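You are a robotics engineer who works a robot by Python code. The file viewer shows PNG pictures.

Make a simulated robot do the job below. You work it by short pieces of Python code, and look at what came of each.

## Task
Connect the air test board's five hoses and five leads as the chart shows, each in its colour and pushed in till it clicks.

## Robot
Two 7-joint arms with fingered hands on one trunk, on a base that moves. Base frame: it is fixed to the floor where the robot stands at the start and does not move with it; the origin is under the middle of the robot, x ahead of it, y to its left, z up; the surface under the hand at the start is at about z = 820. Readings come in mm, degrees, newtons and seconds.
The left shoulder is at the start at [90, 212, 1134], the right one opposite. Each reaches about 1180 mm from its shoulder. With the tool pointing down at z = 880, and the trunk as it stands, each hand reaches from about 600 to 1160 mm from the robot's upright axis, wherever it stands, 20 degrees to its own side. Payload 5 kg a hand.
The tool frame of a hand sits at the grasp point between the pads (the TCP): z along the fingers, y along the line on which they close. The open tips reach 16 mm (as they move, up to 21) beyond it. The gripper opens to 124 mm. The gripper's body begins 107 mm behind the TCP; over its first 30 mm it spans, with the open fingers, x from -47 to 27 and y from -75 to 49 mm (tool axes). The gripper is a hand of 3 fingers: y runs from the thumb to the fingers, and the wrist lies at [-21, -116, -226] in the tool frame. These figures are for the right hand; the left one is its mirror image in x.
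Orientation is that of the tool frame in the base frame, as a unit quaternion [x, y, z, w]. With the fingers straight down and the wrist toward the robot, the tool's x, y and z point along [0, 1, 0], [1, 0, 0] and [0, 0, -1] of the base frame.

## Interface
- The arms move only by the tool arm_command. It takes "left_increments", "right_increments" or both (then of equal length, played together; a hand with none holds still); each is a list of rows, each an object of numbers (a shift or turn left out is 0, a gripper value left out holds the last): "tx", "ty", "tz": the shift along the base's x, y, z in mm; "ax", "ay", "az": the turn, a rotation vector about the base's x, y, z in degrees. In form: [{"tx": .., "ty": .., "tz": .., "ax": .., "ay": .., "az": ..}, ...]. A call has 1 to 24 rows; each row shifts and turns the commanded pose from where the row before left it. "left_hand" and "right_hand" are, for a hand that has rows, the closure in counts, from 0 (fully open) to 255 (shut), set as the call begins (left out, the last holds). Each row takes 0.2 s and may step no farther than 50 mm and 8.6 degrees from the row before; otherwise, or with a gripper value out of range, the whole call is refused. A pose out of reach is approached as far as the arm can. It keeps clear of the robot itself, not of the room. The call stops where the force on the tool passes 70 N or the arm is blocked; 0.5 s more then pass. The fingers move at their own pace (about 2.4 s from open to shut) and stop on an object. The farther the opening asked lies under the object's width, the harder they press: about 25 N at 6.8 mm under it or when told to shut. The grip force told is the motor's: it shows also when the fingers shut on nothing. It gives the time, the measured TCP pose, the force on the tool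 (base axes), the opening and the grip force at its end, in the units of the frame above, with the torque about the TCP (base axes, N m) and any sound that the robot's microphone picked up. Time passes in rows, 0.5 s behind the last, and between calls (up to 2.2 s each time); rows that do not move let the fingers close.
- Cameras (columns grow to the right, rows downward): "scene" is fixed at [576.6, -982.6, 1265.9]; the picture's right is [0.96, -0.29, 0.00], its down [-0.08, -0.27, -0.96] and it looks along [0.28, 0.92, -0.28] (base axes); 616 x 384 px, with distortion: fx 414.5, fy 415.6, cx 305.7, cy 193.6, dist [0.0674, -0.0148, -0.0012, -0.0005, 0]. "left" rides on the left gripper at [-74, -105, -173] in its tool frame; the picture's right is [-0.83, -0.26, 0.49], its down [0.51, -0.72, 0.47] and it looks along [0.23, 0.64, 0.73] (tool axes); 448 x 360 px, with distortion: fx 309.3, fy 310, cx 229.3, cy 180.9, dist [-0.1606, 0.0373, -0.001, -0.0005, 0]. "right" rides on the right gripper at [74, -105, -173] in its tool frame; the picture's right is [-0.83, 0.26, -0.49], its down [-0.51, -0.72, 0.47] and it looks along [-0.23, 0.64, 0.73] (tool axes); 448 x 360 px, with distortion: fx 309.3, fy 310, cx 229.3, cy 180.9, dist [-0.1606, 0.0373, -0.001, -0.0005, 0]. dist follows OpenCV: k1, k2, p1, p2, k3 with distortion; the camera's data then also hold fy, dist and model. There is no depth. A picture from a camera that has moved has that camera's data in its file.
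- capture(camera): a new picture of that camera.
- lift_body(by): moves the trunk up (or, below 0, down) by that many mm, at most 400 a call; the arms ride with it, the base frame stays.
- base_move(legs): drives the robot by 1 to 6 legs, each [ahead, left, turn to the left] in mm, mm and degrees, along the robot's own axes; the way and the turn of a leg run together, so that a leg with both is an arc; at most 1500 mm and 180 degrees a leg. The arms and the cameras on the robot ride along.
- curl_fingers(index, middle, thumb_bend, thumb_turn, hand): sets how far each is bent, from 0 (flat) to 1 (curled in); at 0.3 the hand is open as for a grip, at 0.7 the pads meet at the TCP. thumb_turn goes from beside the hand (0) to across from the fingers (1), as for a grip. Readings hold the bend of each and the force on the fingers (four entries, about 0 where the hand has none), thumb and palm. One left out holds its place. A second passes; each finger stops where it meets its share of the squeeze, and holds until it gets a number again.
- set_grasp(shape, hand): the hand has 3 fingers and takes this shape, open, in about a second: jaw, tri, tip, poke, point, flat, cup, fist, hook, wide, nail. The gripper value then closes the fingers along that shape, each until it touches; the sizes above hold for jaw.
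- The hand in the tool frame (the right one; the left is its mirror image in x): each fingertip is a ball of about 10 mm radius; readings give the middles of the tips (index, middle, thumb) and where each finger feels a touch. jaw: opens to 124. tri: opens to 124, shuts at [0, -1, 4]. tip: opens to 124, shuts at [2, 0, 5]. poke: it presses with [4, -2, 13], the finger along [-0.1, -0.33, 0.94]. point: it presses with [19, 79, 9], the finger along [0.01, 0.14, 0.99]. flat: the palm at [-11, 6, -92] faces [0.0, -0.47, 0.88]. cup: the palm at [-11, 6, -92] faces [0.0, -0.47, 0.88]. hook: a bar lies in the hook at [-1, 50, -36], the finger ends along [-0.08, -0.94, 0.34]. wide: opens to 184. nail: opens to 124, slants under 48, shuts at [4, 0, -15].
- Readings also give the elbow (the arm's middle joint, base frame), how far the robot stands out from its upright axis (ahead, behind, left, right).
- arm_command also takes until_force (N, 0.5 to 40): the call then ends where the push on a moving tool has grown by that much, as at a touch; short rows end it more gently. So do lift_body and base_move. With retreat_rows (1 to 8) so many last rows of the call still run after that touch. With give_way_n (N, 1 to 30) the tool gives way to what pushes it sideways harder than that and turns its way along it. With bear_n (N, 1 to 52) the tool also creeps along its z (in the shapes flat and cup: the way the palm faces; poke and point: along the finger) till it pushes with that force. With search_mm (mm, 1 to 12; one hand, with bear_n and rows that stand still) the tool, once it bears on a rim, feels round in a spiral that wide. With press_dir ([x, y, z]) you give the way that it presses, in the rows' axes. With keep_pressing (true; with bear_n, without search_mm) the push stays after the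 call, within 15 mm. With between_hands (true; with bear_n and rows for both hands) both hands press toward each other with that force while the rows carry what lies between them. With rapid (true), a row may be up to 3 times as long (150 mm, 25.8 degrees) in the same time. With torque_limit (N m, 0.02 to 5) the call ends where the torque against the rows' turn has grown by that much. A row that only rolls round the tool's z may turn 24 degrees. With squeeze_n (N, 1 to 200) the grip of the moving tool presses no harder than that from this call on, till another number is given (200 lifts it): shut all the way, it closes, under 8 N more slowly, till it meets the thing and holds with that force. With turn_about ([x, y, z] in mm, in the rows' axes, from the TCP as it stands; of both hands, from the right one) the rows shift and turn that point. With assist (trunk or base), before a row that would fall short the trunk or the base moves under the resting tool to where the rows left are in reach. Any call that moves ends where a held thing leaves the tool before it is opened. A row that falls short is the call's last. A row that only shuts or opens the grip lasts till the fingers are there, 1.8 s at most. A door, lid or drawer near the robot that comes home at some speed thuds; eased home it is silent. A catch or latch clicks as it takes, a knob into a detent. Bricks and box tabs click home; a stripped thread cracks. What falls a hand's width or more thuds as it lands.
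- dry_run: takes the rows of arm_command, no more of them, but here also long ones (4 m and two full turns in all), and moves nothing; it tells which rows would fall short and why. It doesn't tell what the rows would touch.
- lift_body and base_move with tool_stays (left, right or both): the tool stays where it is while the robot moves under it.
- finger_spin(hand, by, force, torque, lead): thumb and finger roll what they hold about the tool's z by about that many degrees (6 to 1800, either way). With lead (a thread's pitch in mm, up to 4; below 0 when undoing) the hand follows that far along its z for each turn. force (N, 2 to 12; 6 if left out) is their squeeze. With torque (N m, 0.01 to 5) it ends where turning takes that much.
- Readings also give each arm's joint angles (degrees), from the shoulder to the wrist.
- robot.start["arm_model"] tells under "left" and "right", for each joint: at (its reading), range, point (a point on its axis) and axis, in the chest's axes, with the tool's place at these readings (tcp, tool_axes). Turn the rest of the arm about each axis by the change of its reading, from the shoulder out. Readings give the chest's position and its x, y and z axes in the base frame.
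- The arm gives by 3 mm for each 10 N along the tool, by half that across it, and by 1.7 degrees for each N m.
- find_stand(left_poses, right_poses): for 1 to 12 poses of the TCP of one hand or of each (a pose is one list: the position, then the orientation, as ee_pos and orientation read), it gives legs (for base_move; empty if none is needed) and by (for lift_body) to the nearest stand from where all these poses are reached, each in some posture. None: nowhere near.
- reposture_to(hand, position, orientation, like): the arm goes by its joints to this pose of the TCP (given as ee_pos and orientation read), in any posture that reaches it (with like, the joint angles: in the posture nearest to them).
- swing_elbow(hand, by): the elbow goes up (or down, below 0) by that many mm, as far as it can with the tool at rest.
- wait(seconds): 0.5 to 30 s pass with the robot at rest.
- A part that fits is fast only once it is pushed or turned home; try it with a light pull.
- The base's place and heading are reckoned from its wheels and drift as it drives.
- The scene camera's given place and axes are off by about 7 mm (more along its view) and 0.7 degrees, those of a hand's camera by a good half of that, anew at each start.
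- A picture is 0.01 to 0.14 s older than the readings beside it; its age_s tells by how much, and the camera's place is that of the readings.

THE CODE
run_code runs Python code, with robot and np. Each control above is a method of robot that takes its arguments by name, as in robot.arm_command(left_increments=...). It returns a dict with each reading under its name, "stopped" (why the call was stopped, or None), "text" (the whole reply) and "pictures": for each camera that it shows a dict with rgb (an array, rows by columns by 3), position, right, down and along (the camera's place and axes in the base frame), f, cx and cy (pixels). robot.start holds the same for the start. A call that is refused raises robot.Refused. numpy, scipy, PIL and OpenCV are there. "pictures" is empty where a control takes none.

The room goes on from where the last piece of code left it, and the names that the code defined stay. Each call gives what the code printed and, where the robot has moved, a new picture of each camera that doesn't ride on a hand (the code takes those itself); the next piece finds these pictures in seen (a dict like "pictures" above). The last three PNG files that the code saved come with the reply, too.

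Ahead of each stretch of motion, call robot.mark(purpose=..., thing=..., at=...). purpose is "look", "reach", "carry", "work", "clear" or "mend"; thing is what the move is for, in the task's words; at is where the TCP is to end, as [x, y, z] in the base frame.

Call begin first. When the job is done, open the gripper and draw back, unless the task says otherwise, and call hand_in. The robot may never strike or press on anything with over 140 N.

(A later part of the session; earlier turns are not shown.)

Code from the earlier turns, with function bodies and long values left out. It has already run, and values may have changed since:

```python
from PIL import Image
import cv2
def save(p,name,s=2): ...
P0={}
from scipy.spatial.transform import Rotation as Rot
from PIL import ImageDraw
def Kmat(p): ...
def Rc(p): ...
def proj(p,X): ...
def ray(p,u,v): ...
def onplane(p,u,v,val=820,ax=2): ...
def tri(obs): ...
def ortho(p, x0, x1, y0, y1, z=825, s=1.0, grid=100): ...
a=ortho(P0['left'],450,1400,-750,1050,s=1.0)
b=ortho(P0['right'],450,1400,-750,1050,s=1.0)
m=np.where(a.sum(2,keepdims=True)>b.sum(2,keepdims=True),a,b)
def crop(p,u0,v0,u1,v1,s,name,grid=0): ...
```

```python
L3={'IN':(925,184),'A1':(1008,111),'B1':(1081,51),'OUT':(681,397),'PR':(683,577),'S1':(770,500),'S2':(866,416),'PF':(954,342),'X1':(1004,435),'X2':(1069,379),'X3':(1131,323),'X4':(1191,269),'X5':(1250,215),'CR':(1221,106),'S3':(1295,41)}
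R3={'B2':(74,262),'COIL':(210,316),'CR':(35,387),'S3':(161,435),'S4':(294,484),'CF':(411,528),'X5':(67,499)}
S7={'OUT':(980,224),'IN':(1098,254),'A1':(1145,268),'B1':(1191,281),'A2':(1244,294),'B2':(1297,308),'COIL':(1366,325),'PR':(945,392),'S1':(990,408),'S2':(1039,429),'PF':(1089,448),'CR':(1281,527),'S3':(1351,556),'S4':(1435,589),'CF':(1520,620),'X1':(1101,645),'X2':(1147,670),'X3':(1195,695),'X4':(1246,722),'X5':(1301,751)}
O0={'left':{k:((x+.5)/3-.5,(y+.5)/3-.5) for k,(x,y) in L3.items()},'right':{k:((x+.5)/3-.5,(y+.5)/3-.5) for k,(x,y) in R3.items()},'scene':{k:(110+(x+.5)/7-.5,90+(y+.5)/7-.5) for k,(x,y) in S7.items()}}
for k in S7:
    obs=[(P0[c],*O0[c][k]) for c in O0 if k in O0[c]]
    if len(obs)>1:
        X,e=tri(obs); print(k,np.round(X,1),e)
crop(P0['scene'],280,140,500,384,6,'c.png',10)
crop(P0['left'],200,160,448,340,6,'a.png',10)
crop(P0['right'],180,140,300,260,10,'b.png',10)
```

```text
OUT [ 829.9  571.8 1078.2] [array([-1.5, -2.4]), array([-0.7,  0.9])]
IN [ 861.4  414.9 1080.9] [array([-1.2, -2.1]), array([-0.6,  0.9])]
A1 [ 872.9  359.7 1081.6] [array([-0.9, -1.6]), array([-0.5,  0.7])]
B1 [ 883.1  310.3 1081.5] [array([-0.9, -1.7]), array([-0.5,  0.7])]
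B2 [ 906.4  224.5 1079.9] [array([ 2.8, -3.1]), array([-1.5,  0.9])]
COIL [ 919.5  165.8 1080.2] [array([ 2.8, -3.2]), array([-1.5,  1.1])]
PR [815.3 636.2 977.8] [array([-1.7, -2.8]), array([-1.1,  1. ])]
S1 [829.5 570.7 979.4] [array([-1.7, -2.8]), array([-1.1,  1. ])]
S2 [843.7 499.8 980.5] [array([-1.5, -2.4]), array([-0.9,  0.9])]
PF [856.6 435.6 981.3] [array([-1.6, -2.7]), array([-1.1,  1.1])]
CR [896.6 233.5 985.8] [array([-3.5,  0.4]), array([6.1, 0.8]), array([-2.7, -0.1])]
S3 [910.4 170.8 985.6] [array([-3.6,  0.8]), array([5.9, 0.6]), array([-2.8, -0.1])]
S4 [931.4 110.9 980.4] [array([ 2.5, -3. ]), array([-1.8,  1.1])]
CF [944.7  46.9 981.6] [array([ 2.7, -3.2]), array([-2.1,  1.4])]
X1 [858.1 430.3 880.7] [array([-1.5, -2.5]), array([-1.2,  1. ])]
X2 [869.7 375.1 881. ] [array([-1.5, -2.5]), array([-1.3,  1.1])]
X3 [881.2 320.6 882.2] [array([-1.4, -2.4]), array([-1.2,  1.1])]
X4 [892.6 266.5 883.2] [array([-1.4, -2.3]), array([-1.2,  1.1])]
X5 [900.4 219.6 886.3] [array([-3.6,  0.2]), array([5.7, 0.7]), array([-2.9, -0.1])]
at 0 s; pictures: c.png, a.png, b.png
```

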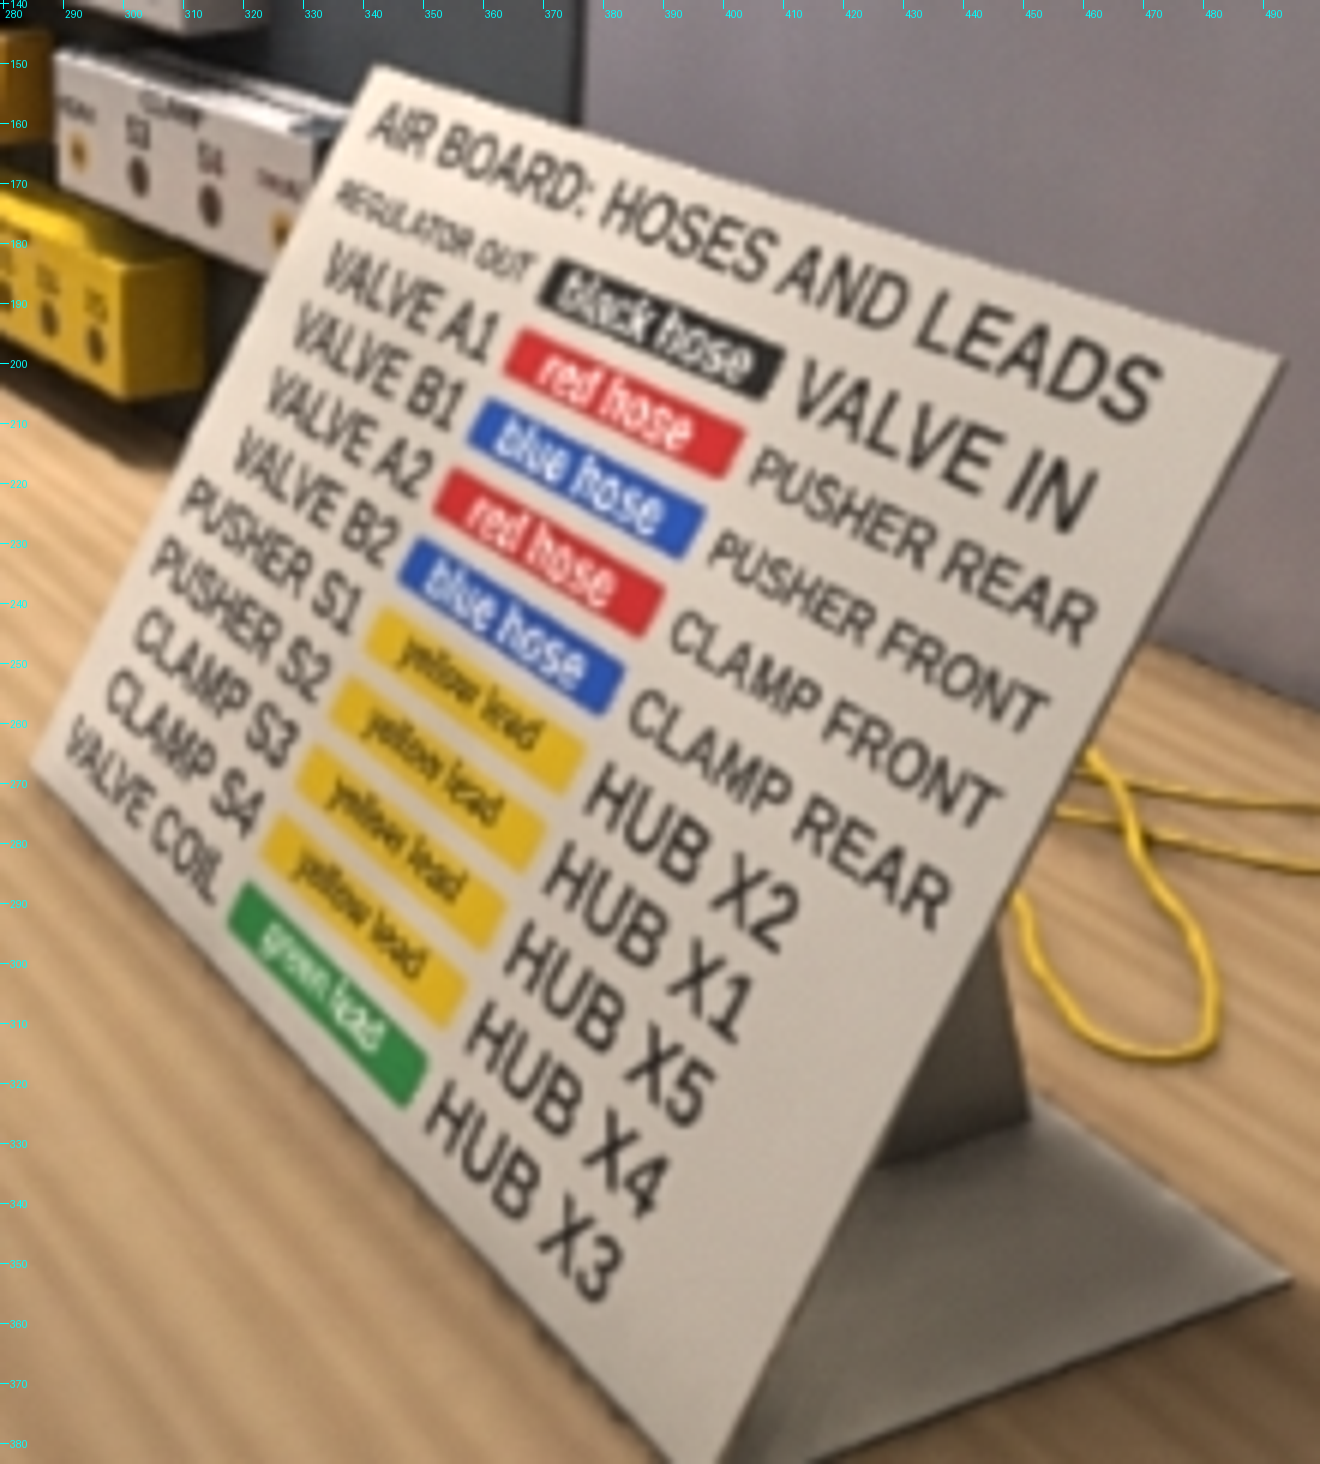

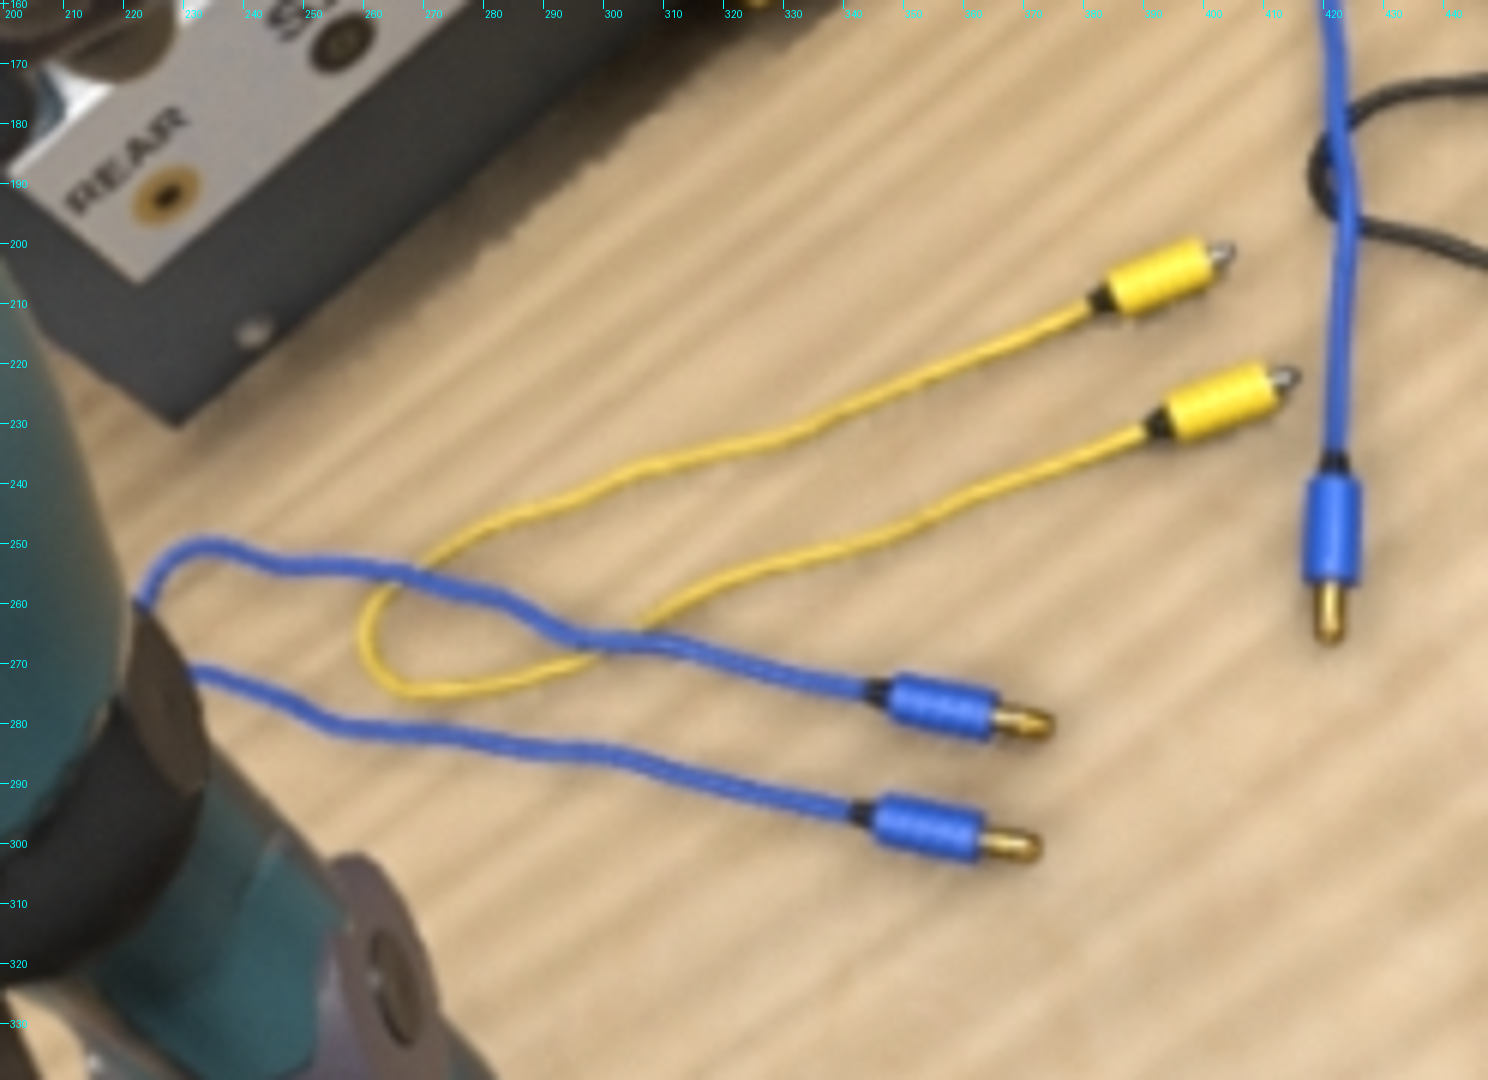

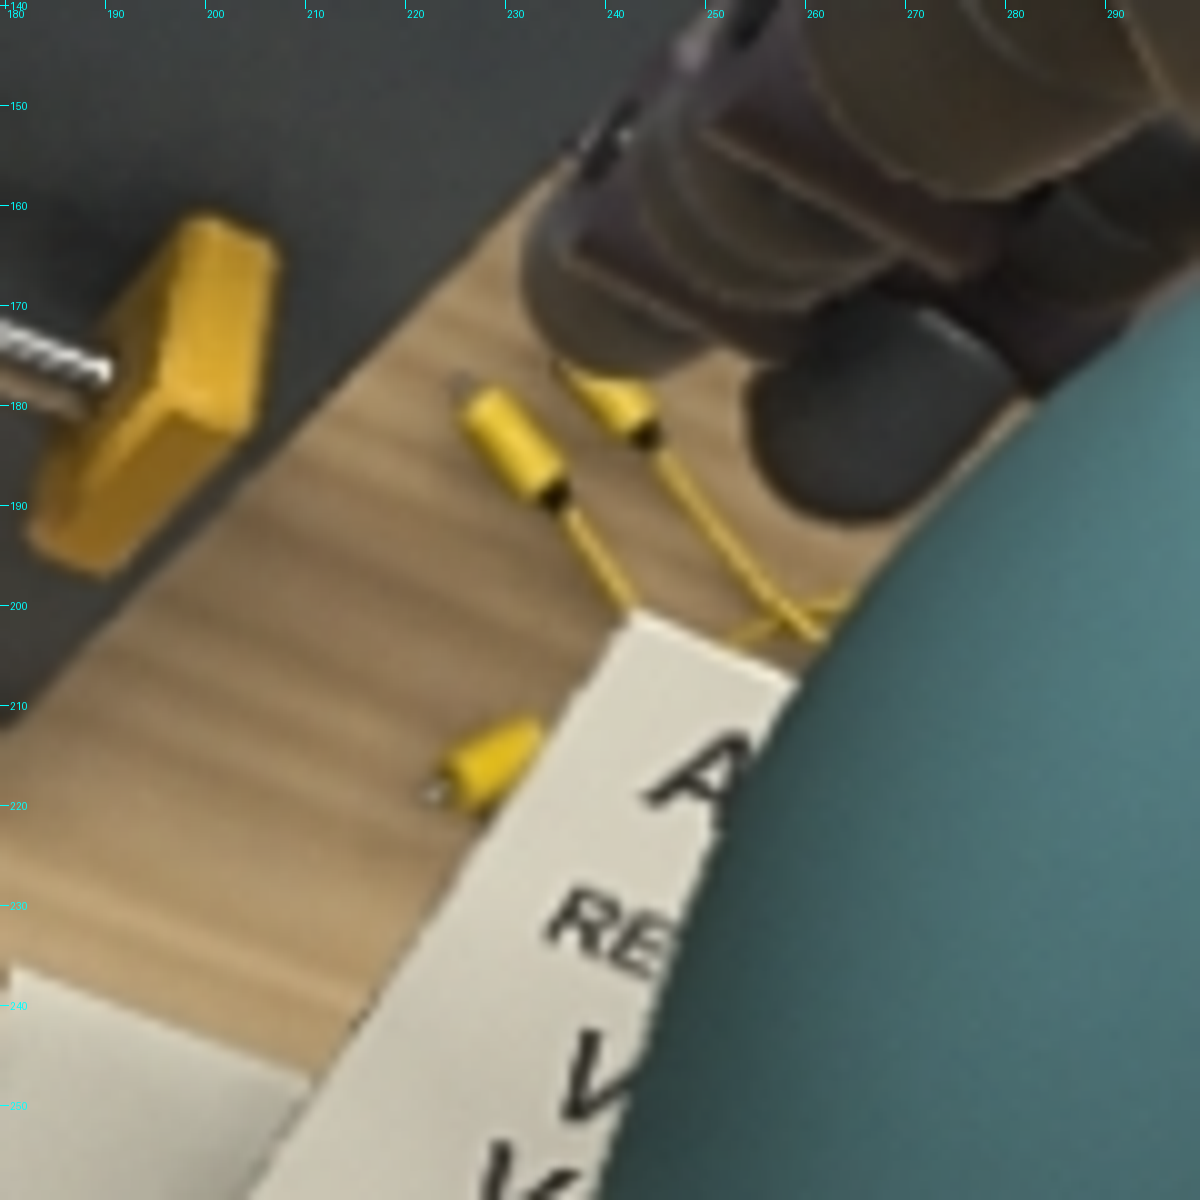

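```python
import os
print(os.cpu_count())
from scipy.optimize import least_squares
AM=robot.start['arm_model']
st=robot.start
def rv(v): return Rot.from_rotvec(v).as_matrix()
def rodr(a,t):
    K=np.array([[0,-a[2],a[1]],[a[2],0,-a[0]],[-a[1],a[0],0]]); return np.eye(3)+np.sin(t)*K+(1-np.cos(t))*K@K
ARM={}
for h in ['left','right']:
    m=AM[h]; ax=np.array(m['axis']); ax/=np.linalg.norm(ax,axis=1)[:,None]
    ARM[h]=dict(at=np.array(m['at']),rng=np.array(m['range']),pt=np.array(m['point']),ax=ax,tcp=np.array(m['tcp']),R=np.array(m['tool_axes']).T)
def chest(r): return np.array(r['chest position']),np.array(r['chest axes']).T
def fk(h,q,ch,full=False):
    A=ARM[h]; R=ch[1].copy(); t=ch[0].copy(); pts=[];axs=[]
    dq=np.radians(np.array(q)-A['at'])
    for i in range(7):
        p=A['pt'][i]; pts.append(R@p+t); axs.append(R@A['ax'][i])
        Ri=rodr(A['ax'][i],dq[i]); t=t+R@(p-Ri@p); R=R@Ri
    P=R@A['tcp']+t; RR=R@A['R']
    return (P,RR,np.array(pts),np.array(axs)) if full else (P,RR)
for h in ARM:
    P,R,pts,axs=fk(h,st[h+'_joint angles'],chest(st),True); print(P,R.round(2),pts.round(0),axs.round(2))
    print('tool frame pts',((pts-P)@R).round(0))
# board + camera fit
names=list(S7)
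row={k:(2 if k in('OUT','IN','A1','B1','A2','B2','COIL') else 0 if k[0]=='X' else 1) for k in names}
u0={'X1':-112,'X2':-56,'X3':0,'X4':56,'X5':112,'PR':-322,'S1':-255,'S2':-183,'PF':-117,'CR':89,'S3':153,'S4':220,'CF':285,'OUT':-256,'IN':-96,'A1':-40,'B1':11,'A2':60,'B2':110,'COIL':163}
def adj(p,d):
    q=dict(p); R=Rc(p); R2=rv(np.radians(d[3:6]))@R
    q['position']=np.array(p['position'])+R.T@d[:3]; q['right'],q['down'],q['along']=R2; return q
def board(x):
    yaw=np.radians(x[2]); U=np.array([np.sin(yaw),-np.cos(yaw),0]); 
    return {k:np.array([x[0],x[1],x[3+row[k]]])+U*x[6+i] for i,k in enumerate(names)}
def res(x):
    S=board(x); r=[]
    for j,c in enumerate(['scene','left','right']):
        d=x[26+6*j:32+6*j]; p=adj(P0[c],d)
        for k,uv in O0[c].items(): r+=list((proj(p,S[k])[0]-uv)/0.3)
        r+=list(d/np.array([4,4,7,.4,.4,.4])/(1 if j==0 else .55))
    r.append(x[6+names.index('X3')]*10)
    return np.array(r)
x0=np.r_[881,320,12.4,880,980,1080,[u0[k] for k in names],np.zeros(18)]
s=least_squares(res,x0); x=s.x; print(s.cost,x[:6].round(1)); print({k:round(x[6+i],1) for i,k in enumerate(names)}); print(x[26:].reshape(3,6).round(2))
XB0=x.copy()
```

```text
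2
[ 582.41306442  574.17606152 1202.23431075] [[-0.  1. -0.]
 [ 1.  0.  0.]
 [ 0. -0. -1.]] [[  90.  128. 1134.]
 [  90.  212. 1134.]
 [  87.  355. 1141.]
 [ 112.  689. 1180.]
 [ 230.  682. 1265.]
 [ 467.  595. 1428.]
 [ 500.  595. 1384.]] [[ 0.   -1.    0.  ]
 [ 0.96  0.    0.27]
 [ 0.01 -1.   -0.05]
 [ 0.58  0.05 -0.81]
 [-0.79  0.29 -0.54]
 [-0.23 -0.96 -0.18]
 [-0.6  -0.    0.8 ]]
tool frame pts [[-446. -493.   69.]
 [-362. -493.   69.]
 [-218. -495.   61.]
 [ 115. -471.   23.]
 [ 109. -352.  -62.]
 [  21. -116. -226.]
 [  21.  -83. -182.]]
[ 760.14675335  -39.91945687 1234.93166059] [[ 0.  1. -0.]
 [ 1. -0.  0.]
 [ 0. -0. -1.]] [[  90. -128. 1134.]
 [  90. -211. 1134.]
 [ 221. -268. 1137.]
 [ 539. -376. 1168.]
 [ 596. -283. 1264.]
 [ 645.  -61. 1461.]
 [ 678.  -61. 1417.]] [[ 0.   -1.    0.  ]
 [ 0.02  0.   -1.  ]
 [ 0.92 -0.4   0.02]
 [-0.28 -0.6   0.75]
 [ 0.16  0.74  0.65]
 [ 0.65 -0.58  0.49]
 [ 0.6  -0.   -0.8 ]]
tool frame pts [[ -89. -670.  103.]
 [-173. -670.  103.]
 [-230. -538.   99.]
 [-337. -221.   67.]
 [-243. -164.  -29.]
 [ -21. -116. -225.]
 [ -21.  -83. -182.]]
14.27560888802713 [ 869.8  329.    12.5  887.8  986.9 1085.4]
{'OUT': np.float64(-249.3), 'IN': np.float64(-94.4), 'A1': np.float64(-39.2), 'B1': np.float64(9.8), 'A2': np.float64(63.3), 'B2': np.float64(115.0), 'COIL': np.float64(173.6), 'PR': np.float64(-313.8), 'S1': np.float64(-249.0), 'S2': np.float64(-178.8), 'PF': np.float64(-115.1), 'CR': np.float64(95.4), 'S3': np.float64(159.4), 'S4': np.float64(228.7), 'CF': np.float64(292.6), 'X1': np.float64(-109.9), 'X2': np.float64(-54.7), 'X3': np.float64(-0.0), 'X4': np.float64(54.4), 'X5': np.float64(109.7)}
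[[-2.57  1.24  6.11 -0.13  0.62 -0.47]
 [-1.39  0.21  3.27  0.1   0.17 -0.15]
 [ 2.09  0.97 -0.66  0.09 -0.19  0.29]]
at 0 s; pictures: none, as the robot has not moved
```

```python
PA={c:adj(P0[c],XB0[26+6*j:32+6*j]) for j,c in enumerate(['scene','left','right'])}
SOCK=board(XB0)
def s3(x,y): return ((x+.5)/3-.5,(y+.5)/3-.5)
def s7(x,y): return (110+(x+.5)/7-.5,90+(y+.5)/7-.5)
print('chart TL',tri([(PA['scene'],342,150.5),(PA['right'],243,200.5)]))
print('chart BL',tri([(PA['scene'],284.5,267),(PA['right'],*s3(480,985))]))
print('board TR',tri([(PA['scene'],*s3(1134,345)),(PA['right'],*s3(808,355))]))
print('board BL',tri([(PA['scene'],*s7(997,625)),(PA['left'],*s3(688,692))]))
print('board BR',onplane(PA['right'],*s3(542,637),820))
print('Y1a',tri([(PA['scene'],*s7(837,780)),(PA['left'],200+1160/6-.5,160+276/6-.5)]))
print('Y1b',tri([(PA['scene'],*s7(751,784)),(PA['left'],200+1222/6-.5,160+401/6-.5)]))
print('B1a',tri([(PA['scene'],*s7(655,735)),(PA['left'],200+943/6-.5,160+707/6-.5)]))
print('B2a',tri([(PA['scene'],*s7(650,802)),(PA['left'],200+1332/6-.5,160+528/6-.5)]))
print('Ga',tri([(PA['scene'],*s7(1010,966)),(PA['right'],*s3(52,826))]))
print('wall',onplane(PA['scene'],*s3(1425,742),820),onplane(PA['scene'],*s3(1847,925),820))
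print('table front',onplane(PA['scene'],*s3(631,1151),820),onplane(PA['scene'],*s3(348,565),820))
print('table right',onplane(PA['scene'],*s3(1847,975),820),onplane(PA['scene'],*s3(1520,1151),820))
print('foot',onplane(PA['scene'],*s3(1484,1061),823),onplane(PA['right'],*s3(543,711),823))
Image.fromarray(ortho(PA['scene'],330,1400,-650,950,z=830,s=1.1)).save('a.png')
a=ortho(PA['left'],330,1400,-650,950,z=830,s=1.1); b=ortho(PA['right'],330,1400,-650,950,z=830,s=1.1)
Image.fromarray(np.where(a.sum(2,keepdims=True)>b.sum(2,keepdims=True),a,b)).save('b.png')
```

```text
chart TL (array([ 919.64202315, -101.4391267 , 1088.51994012]), [array([-0.,  0.]), array([ 0.1, -0.1])])
chart BL (array([ 772.05597934, -126.24849101,  831.11096643]), [array([ 0., -0.]), array([-0.,  0.])])
board TR (array([1017.8572663 ,  -73.75412341, 1160.79043771]), [array([-0.4,  0.6]), array([ 0.8, -0.8])])
board BL (array([836.05053956, 714.98998026, 830.63583245]), [array([-0.1,  0.1]), array([-0.1, -0.1])])
board BR [1016.84905393  -75.56041327  820.        ]
Y1a (array([705.65612028, 407.67001287, 837.31743235]), [array([-0.3,  0.1]), array([-0.3, -0.5])])
Y1b (array([664.47564934, 413.79623235, 837.46059678]), [array([-0.4,  0.2]), array([-0.5, -0.7])])
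B1a (array([625.59731713, 522.64091671, 835.74345751]), [array([-0.2,  0.1]), array([-0.2, -0.4])])
B2a (array([617.82925709, 408.56211873, 835.32288308]), [array([ 0.1, -0. ]), array([0.1, 0.2])])
Ga (array([745.24771664, 131.11950318, 836.96038337]), [array([ 0.1, -0. ]), array([-0.1,  0.2])])
wall [1274.43089494 -140.43647655  820.        ] [1336.86781511 -454.89708801  820.        ]
table front [ 582.75284263 -438.20427671  820.        ] [303.9339082  783.61966482 820.        ]
table right [1285.51532519 -495.65051537  820.        ] [ 998.38493872 -563.83366756  820.        ]
foot [1025.55430464 -507.06187936  823.        ] [961.72153091 -97.84936226 823.        ]
at 0 s; pictures: a.png, b.png
```

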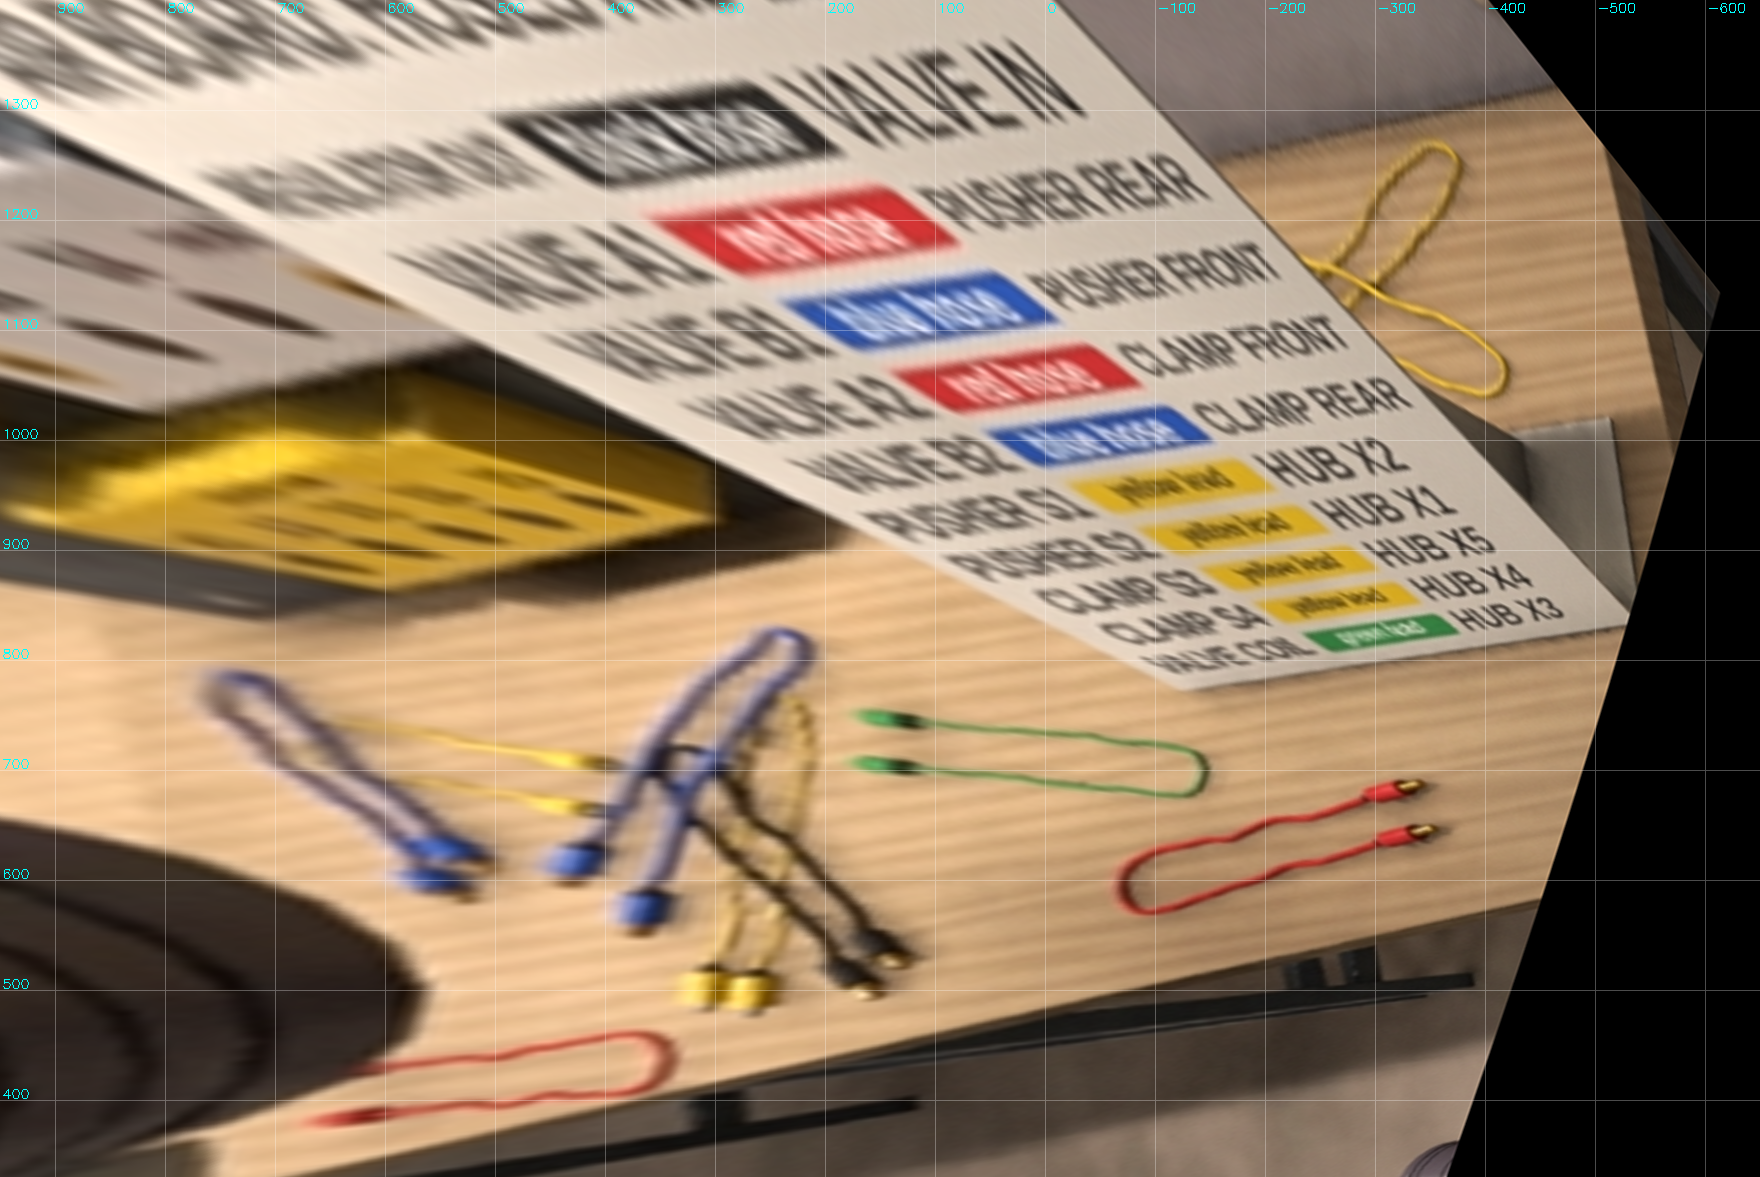

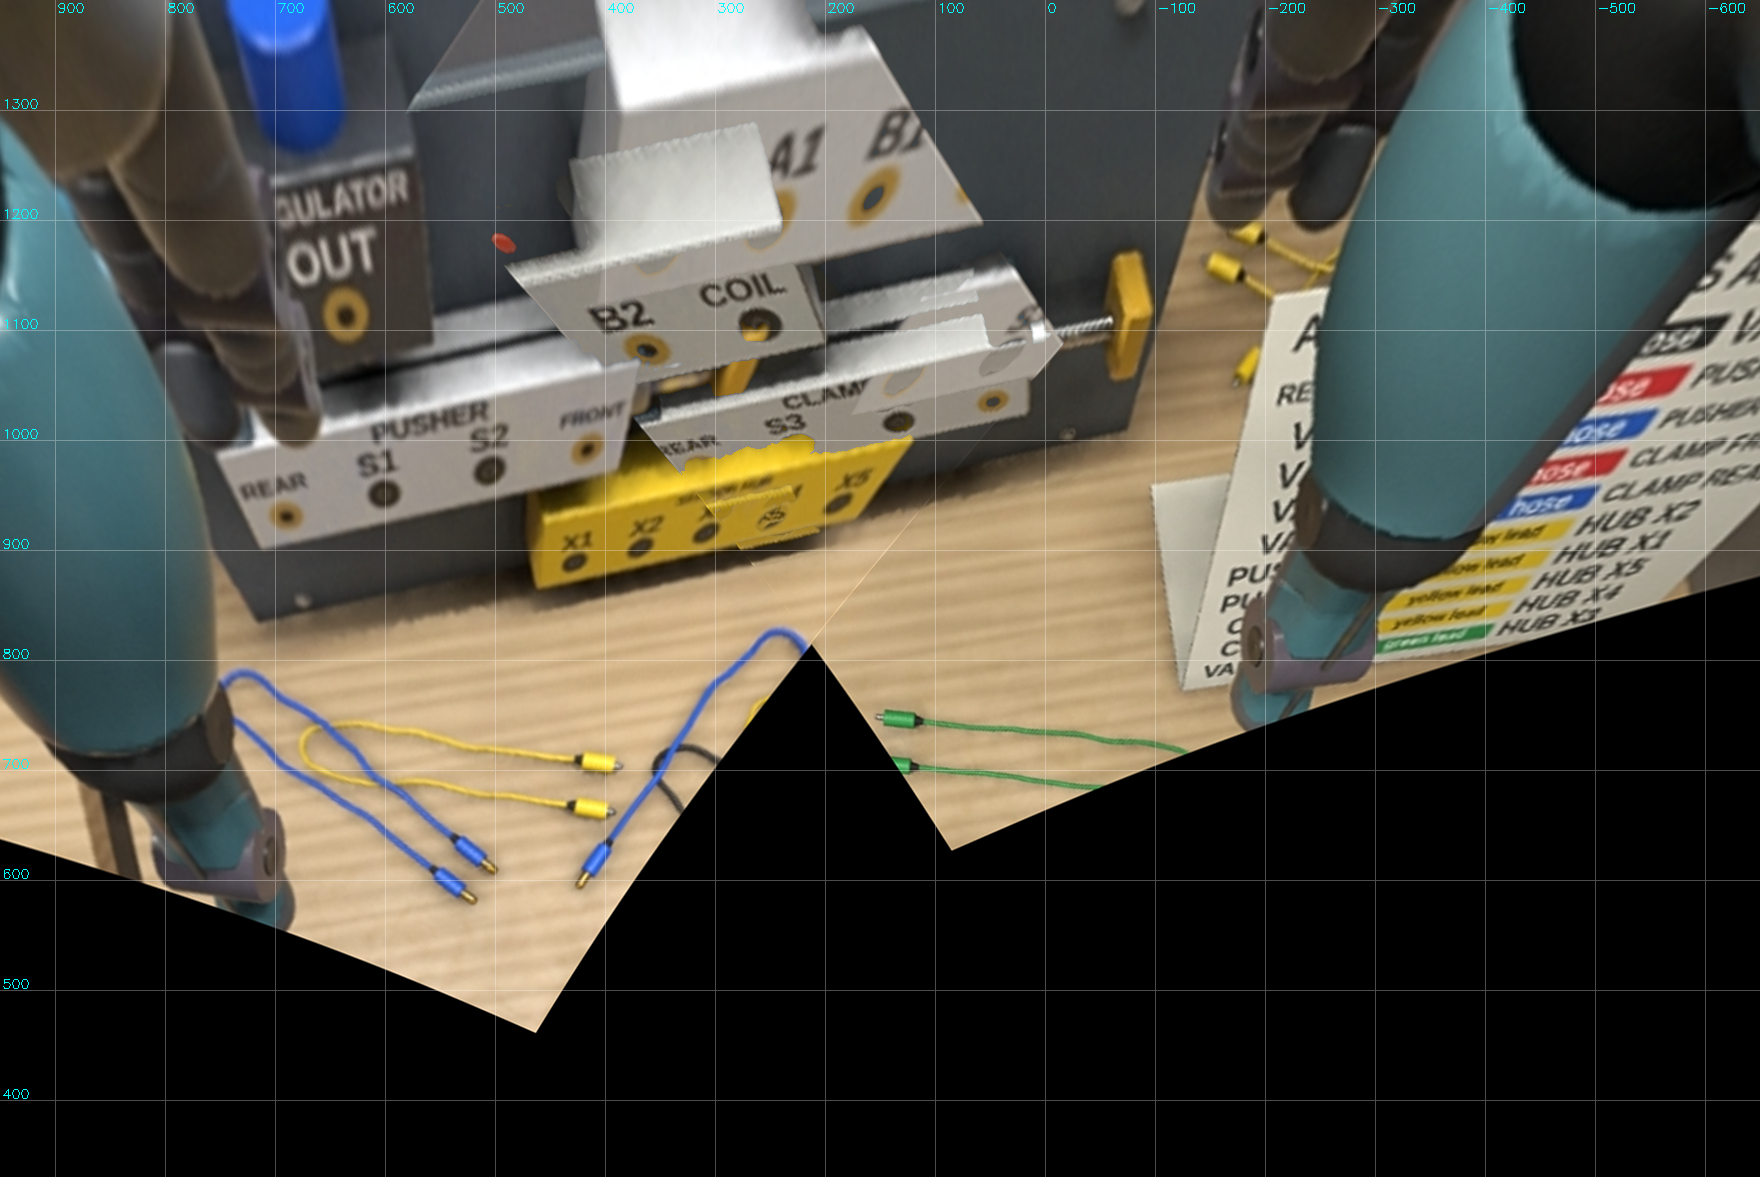

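```python
Z=np.array([0,0,1.])
def unit(v): v=np.array(v,float); return v/np.linalg.norm(v)
def hd(a): a=np.radians(a); return np.array([np.cos(a),np.sin(a),0])
def ang1(w,u,v):
    u=u-w*(w@u); v=v-w*(w@v); return np.arctan2(w@np.cross(u,v),u@v)
def three(a1,a2,a3,R):
    # R=rot(a1,t1)rot(a2,t2)rot(a3,t3)
    p=a3;q=R@a3; d=a1@a2
    al=(d*(a2@p)-a1@q)/(d*d-1); be=(d*(a1@q)-a2@p)/(d*d-1)
    c=np.cross(a1,a2); g=(1-al*al-be*be-2*al*be*d)/(c@c)
    if g<0: return []
    out=[]
    for s in(1,-1):
        z=al*a1+be*a2+s*np.sqrt(g)*c
        t2=ang1(a2,p,z); t1=ang1(a1,z,q)
        R3=(rodr(a1,t1)@rodr(a2,t2)).T@R; e=unit(np.cross(a3,[.3,.5,.8]))
        out.append(np.array([t1,t2,ang1(a3,e,R3@e)]))
    return out
def wrap(a): return (a+180)%360-180
for h in ARM:
    A=ARM[h]; A['S']=A['pt'][1]; A['W']=A['pt'][5]; A['Wt']=A['R'].T@(A['W']-A['tcp'])
    qs=np.linspace(2,144,143); A['q4']=qs
    A['d4']=np.array([np.linalg.norm(A['pt'][3]+rodr(A['ax'][3],np.radians(q-A['at'][3]))@(A['W']-A['pt'][3])-A['S']) for q in qs])
def ik_all(h,P,R,ch,n=36,phis=None):
    A=ARM[h]; Pc=ch[1].T@(P-ch[0]); Rr=ch[1].T@R; W=Pc+Rr@A['Wt']; D=np.linalg.norm(W-A['S'])
    i0=np.argmax(A['d4'])
    if D>A['d4'][i0] or D<A['d4'][-1]: return []
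    q4=np.interp(-D,-A['d4'][i0:],A['q4'][i0:]); R4=rodr(A['ax'][3],np.radians(q4-A['at'][3]))
    W0=A['pt'][3]+R4@(A['W']-A['pt'][3])-A['S']; E0=A['pt'][3]-A['S']
    a0=unit(W0); b0=unit(E0-a0*(a0@E0)); F0=np.c_[a0,b0,np.cross(a0,b0)]
    a1=unit(W-A['S']); dn=ch[1].T@(-Z); dn=unit(dn-a1*(a1@dn)); sd=np.cross(a1,dn)*(1 if h=='left' else -1)
    out=[]
    for ph in (phis if phis is not None else np.arange(-60,240,300/n)):  # 0 elbow down, 90 out, 180 up
        b1=np.cos(np.radians(ph))*dn+np.sin(np.radians(ph))*sd
        R123=np.c_[a1,b1,np.cross(a1,b1)]@F0.T
        for t in three(*A['ax'][:3],R123):
            qa=wrap(np.degrees(t)+A['at'][:3])
            if np.any(qa<A['rng'][:3,0]) or np.any(qa>A['rng'][:3,1]): continue
            for t2 in three(*A['ax'][4:],(R123@R4).T@Rr@A['R'].T):
                qb=wrap(np.degrees(t2)+A['at'][4:]); q=np.r_[qa,q4,qb]
                m=min((q-A['rng'][:,0]).min(),(A['rng'][:,1]-q).min())
                if m>=0: out.append((ph,q,m,ch[0]+ch[1]@(A['S']+R123@E0)))
    return out
def gR(h,head,tilt,opt='A',roll=0):
    d=hd(head); t=np.radians(tilt); z=np.sin(t)*d-np.cos(t)*Z; x=np.cos(t)*d+np.sin(t)*Z
    if (h=='left')!=(opt=='B'): x=-x
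    R=np.c_[x,np.cross(z,x),z]
    return rodr(d,np.radians(roll))@R
CH=chest(st)
for h in ARM:
    sol=ik_all(h,np.array(st[h+'_ee_pos']),Rot.from_quat(st[h+'_orientation']).as_matrix(),CH)
    for s_ in sol: print(h,round(s_[0]),s_[1].round(0),round(s_[2]),s_[3].round(0))
PL={'Y1a':(706,408,-97),'Y1b':(665,414,-99),'B1a':(626,523,-128),'B1b':(597,541,-128),'B2a':(618,408,147),'B2b':(575,350,155),'Y2a':(500,295,172),'Y2b':(497,252,172),'Ka':(517,172,-140),'Kb':(541,142,-140),'Ga':(746,131,84),'Gb':(704,136,84),'RRa':(682,-308,-78),'RRb':(640,-318,-78),'RLa':(383,630,100),'Y3a':(1157,-160,65),'Y3b':(1190,-183,65),'Y4a':(1068,-183,150)}
def summ(sol):
    if not sol: return '-'
    o=[]
    for sg in(-1,1):
        ss=[s for s in sol if np.sign(s[1][5])==sg]
        if ss:
            b=max(ss,key=lambda s:s[2]); o.append(f"ph{min(s[0] for s in ss):.0f}..{max(s[0] for s in ss):.0f} m{b[2]:.0f}@{b[0]:.0f} q567={b[1][4:].round(0)}")
    return ' | '.join(o)
for k,(x,y,a) in list(PL.items())+[(k,(*SOCK[k][:2],12.5)) for k in ['X1','X5','PR','CF']]:
    z=SOCK[k][2] if k in SOCK else 835
    for h in ARM:
        for o in 'AB':
            print(k,h,o,summ(ik_all(h,np.array([x,y,z]),gR(h,a,40,o),CH,n=30)))
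```

```text
37.  643. 1337.]
left 107 [ 56. 123. -12. 106. 118. -57.   8.] 24 [  29.  619. 1380.]
left 107 [  56.  123.  -12.  106.  -62.   57. -172.] 0 [  29.  619. 1380.]
left 115 [ 53. 129. -15. 106. 125. -51.   4.] 18 [  26.  591. 1421.]
left 123 [ 50. 135. -18. 106. 133. -46.  -2.] 12 [  28.  559. 1460.]
left 132 [ 47. 141. -22. 106. 144. -41.  -9.] 6 [  36.  524. 1494.]
left 132 [ 47. 141. -22. 106. -36.  41. 171.] 1 [  36.  524. 1494.]
left 140 [ 44. 147. -25. 106. 156. -38. -19.] 0 [  50.  487. 1525.]
left 140 [ 44. 147. -25. 106. -24.  38. 161.] 0 [  50.  487. 1525.]
right 65 [ 129.   26.  -54.   97.   62. -112.   57.] 3 [ 529. -394. 1193.]
right 65 [ 129.   26.  -54.   97. -118.  112. -123.] 3 [ 529. -394. 1193.]
right 73 [ 135.   29.  -63.   97.   68. -106.   60.] 9 [ 512. -416. 1231.]
right 73 [ 135.   29.  -63.   97. -112.  106. -120.] 9 [ 512. -416. 1231.]
right 82 [141.  31. -72.  97.  74. -99.  62.] 16 [ 493. -431. 1270.]
right 82 [ 141.   31.  -72.   97. -106.   99. -118.] 16 [ 493. -431. 1270.]
right 90 [148.  33. -81.  97.  79. -93.  64.] 22 [ 472. -441. 1311.]
right 90 [ 148.   33.  -81.   97. -101.   93. -116.] 22 [ 472. -441. 1311.]
right 98 [155.  33. -91.  97.  85. -87.  64.] 15 [ 449. -443. 1351.]
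right 98 [ 155.   33.  -91.   97.  -95.   87. -116.] 15 [ 449. -443. 1351.]
right 98 [-25. 147.  89.  97.  85. -87.  64.] 0 [ 449. -443. 1351.]
right 98 [ -25.  147.   89.   97.  -95.   87. -116.] 0 [ 449. -443. 1351.]
right 107 [ 162.   33. -100.   97.   90.  -80.   65.] 8 [ 424. -440. 1391.]
right 107 [ 162.   33. -100.   97.  -90.   80. -115.] 8 [ 424. -440. 1391.]
right 115 [ 169.   31. -110.   97.   95.  -74.   64.] 1 [ 399. -429. 1428.]
right 115 [ 169.   31. -110.   97.  -85.   74. -116.] 1 [ 399. -429. 1428.]
Y1a left A ph-10..230 m45@60 q567=[ 94. -63.  12.] | ph30..230 m31@130 q567=[  8.  25. 132.]
Y1a left B ph110..230 m10@130 q567=[ 152. -105.  161.] | ph100..230 m10@130 q567=[-28. 105. -19.]
Y1a right A -
Y1a right B -
Y1b left A ph0..230 m41@60 q567=[ 96. -65.  10.] | ph30..230 m33@130 q567=[  7.  27. 130.]
Y1b left B ph110..230 m11@130 q567=[ 151. -102.  161.] | ph100..230 m13@130 q567=[-29. 102. -19.]
Y1b right A -
Y1b right B -
B1a left A ph30..230 m33@80 q567=[128. -82. -32.] | ph30..230 m40@120 q567=[-16.  68. 126.]
B1a left B ph130..230 m7@140 q567=[ 133. -108.  130.] | ph130..230 m18@230 q567=[  20.   95. -100.]
B1a right A -
B1a right B -
B1b left A ph30..230 m31@80 q567=[128. -84. -32.] | ph30..230 m42@120 q567=[-17.  68. 125.]
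B1b left B ph130..230 m9@140 q567=[ 132. -106.  130.] | ph130..230 m19@230 q567=[  19.   92. -102.]
B1b right A -
B1b right B -
B2a left A ph100..230 m11@230 q567=[-144. -102. -155.] | ph100..230 m11@230 q567=[ 36. 102.  25.]
B2a left B ph-30..130 m9@-20 q567=[ -78. -103.   -9.] | ph-30..130 m8@120 q567=[-105.  107.  -77.]
B2a right A ph0..150 m26@80 q567=[101. -41.  21.] | ph10..150 m16@130 q567=[  7.  20. 148.]
B2a right B -
B2b left A ph90..230 m16@120 q567=[144. -96. -80.] | ph90..230 m16@120 q567=[-36.  96. 100.]
B2b left B ph-20..130 m5@120 q567=[  86. -110.  116.] | ph120..130 m5@120 q567=[-94. 110. -64.]
B2b right A ph0..150 m32@80 q567=[106. -44.  14.] | ph20..150 m19@130 q567=[  9.  23. 140.]
B2b right B -
Y2a left A ph60..230 m27@100 q567=[137. -87. -53.] | ph60..230 m28@100 q567=[-43.  87. 127.]
Y2a left B ph120..130 m6@120 q567=[ 103. -109.  137.] | ph120..130 m6@120 q567=[-77. 109. -43.]
Y2a right A ph0..150 m35@80 q567=[115. -53.  -0.] | ph100..150 m26@120 q567=[-13.  33. 145.]
Y2a right B ph110..120 m1@120 q567=[ 142. -111.  161.] | ph110..120 m1@120 q567=[-38. 111. -19.]
Y2b left A ph60..220 m27@100 q567=[137. -83. -50.] | ph60..220 m32@100 q567=[-43.  83. 130.]
Y2b left B ph120..130 m7@130 q567=[ 111. -100.  138.] | ph120..130 m7@130 q567=[-69. 100. -42.]
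Y2b right A ph0..150 m40@80 q567=[115. -54.  -1.] | ph100..150 m25@120 q567=[-14.  33. 144.]
Y2b right B ph110..140 m7@120 q567=[ 141. -108.  162.] | ph110..140 m7@120 q567=[-39. 108. -18.]
Ka left A ph20..220 m23@50 q567=[ 98. -84.   4.] | ph90..220 m23@120 q567=[-21.  32. 140.]
Ka left B ph120..130 m7@130 q567=[142. -91. 162.] | ph100..130 m17@120 q567=[-43.  97. -12.]
Ka right A ph50..120 m25@90 q567=[135. -90. -46.] | ph50..150 m28@100 q567=[-38.  85. 129.]
Ka right B ph120..140 m5@130 q567=[ 116. -108.  127.] | ph120..140 m5@130 q567=[-64. 108. -53.]
Kb left A ph20..220 m26@50 q567=[ 96. -82.   6.] | ph100..220 m25@120 q567=[-20.  31. 141.]
Kb left B ph120..140 m9@130 q567=[144. -92. 162.] | ph100..140 m18@120 q567=[-42.  97. -12.]
Kb right A ph50..120 m22@90 q567=[134. -93. -48.] | ph50..150 m28@110 q567=[-30.  85. 122.]
Kb right B ph120..140 m7@130 q567=[ 113. -108.  125.] | ph120..140 m7@130 q567=[-67. 108. -55.]
Ga left A ph130..140 m7@140 q567=[ 128. -107. -127.] | ph130..140 m7@140 q567=[-52. 107.  53.]
Ga left B ph-10..140 m22@120 q567=[ 50. -88.  75.] | ph-10..140 m22@120 q567=[-130.   88. -105.]
Ga right A ph-10..130 m32@30 q567=[ 23. -76.  69.] | ph20..130 m16@80 q567=[-148.   56.  -70.]
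Ga right B ph30..110 m31@80 q567=[ 129.  -84. -140.] | ph30..140 m39@100 q567=[-33.  76.  31.]
Gb left A ph120..140 m7@140 q567=[ 130. -104. -122.] | ph120..140 m7@140 q567=[-50. 104.  58.]
Gb left B ph-10..140 m21@120 q567=[ 50. -91.  79.] | ph-10..140 m21@120 q567=[-130.   91. -101.]
Gb right A ph-10..130 m27@20 q567=[ 17. -81.  63.] | ph20..130 m13@80 q567=[-151.   59.  -65.]
Gb right B ph30..110 m35@80 q567=[ 128.  -80. -136.] | ph30..140 m44@100 q567=[-34.  71.  34.]
RRa left A ph0..160 m34@80 q567=[ 24. -73. 130.] | ph60..160 m17@130 q567=[-147.   52.  -10.]
RRa left B ph0..110 m30@80 q567=[ 126.  -67. -126.] | ph0..150 m30@90 q567=[-44.  63.  49.]
RRa right A ph120..140 m10@130 q567=[ 110. -105. -125.] | ph120..140 m10@130 q567=[-70. 105.  55.]
RRa right B ph-20..140 m16@0 q567=[-23. -95. -38.] | ph-20..140 m16@110 q567=[-148.   84. -119.]
RRb left A ph-10..160 m32@80 q567=[ 22. -77. 133.] | ph-10..160 m17@130 q567=[-147.   57.   -7.]
RRb left B ph0..110 m31@80 q567=[ 124.  -64. -121.] | ph0..150 m31@80 q567=[-56.  64.  59.]
RRb right A ph120..140 m9@130 q567=[ 110. -103. -121.] | ph120..140 m9@130 q567=[-70. 103.  59.]
RRb right B ph-20..140 m10@-10 q567=[-26. -93. -48.] | ph-20..140 m10@100 q567=[-152.   91. -126.]
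RLa left A ph-60..210 m23@140 q567=[ 101.  -91. -125.] | ph-60..230 m23@140 q567=[-79.  91.  55.]
RLa left B ph-60..220 m0@-60 q567=[ -16.  -90. -114.] | ph70..230 m0@70 q567=[-161.   83. -169.]
RLa right A -
RLa right B -
Y3a left A -
Y3a left B -
Y3a right A ph-60..230 m29@20 q567=[ 34. -45.  36.] | ph-50..230 m29@40 q567=[-131.   42. -138.]
Y3a right B -
Y3b left A -
Y3b left B -
Y3b right A -
Y3b right B -
Y4a left A -
Y4a left B -
Y4a right A -
Y4a right B -
X1 left A ph-30..220 m19@-10 q567=[-47. -91.  84.] | ph-30..220 m24@110 q567=[-133.   91.   -8.]
X1 left B ph-40..150 m50@60 q567=[ 84. -60. -77.] | ph-30..230 m50@60 q567=[-96.  60. 103.]
X1 right A -
X1 right B ph20..140 m14@90 q567=[ 78. -35. -42.] | ph20..150 m14@90 q567=[-102.   35.  138.]
X5 left A ph-20..140 m12@0 q567=[ -51. -103.  103.] | ph-20..140 m21@120 q567=[-118.   94.    4.]
X5 left B ph-40..130 m47@50 q567=[ 62. -64. -58.] | ph-20..220 m46@60 q567=[-114.   57.  126.]
X5 right A ph20..110 m10@90 q567=[  37. -103.  162.] | ph20..150 m15@100 q567=[-134.  100.  -14.]
X5 right B ph-10..150 m37@90 q567=[ 86. -34. -53.] | ph-10..150 m37@90 q567=[-94.  34. 127.]
PR left A ph-60..230 m27@-20 q567=[-41. -88.  62.] | ph-60..230 m33@110 q567=[-130.   79.  -25.]
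PR left B ph-10..170 m50@70 q567=[110. -65. -97.] | ph-10..230 m56@80 q567=[-61.  59.  80.]
PR right A -
PR right B -
CF left A ph0..100 m3@0 q567=[ -57. -110.  110.] | ph0..150 m19@130 q567=[-101.   96.   -1.]
CF left B ph-20..140 m53@70 q567=[ 63. -57. -36.] | ph-10..140 m36@50 q567=[-126.   69.  136.]
CF right A ph0..140 m13@100 q567=[ 48. -99. 159.] | ph0..150 m27@120 q567=[-117.   88.  -13.]
CF right B ph-20..120 m50@80 q567=[ 97. -48. -70.] | ph-20..140 m50@80 q567=[-83.  48. 110.]
at 0 s; pictures: none, as the robot has not moved
```

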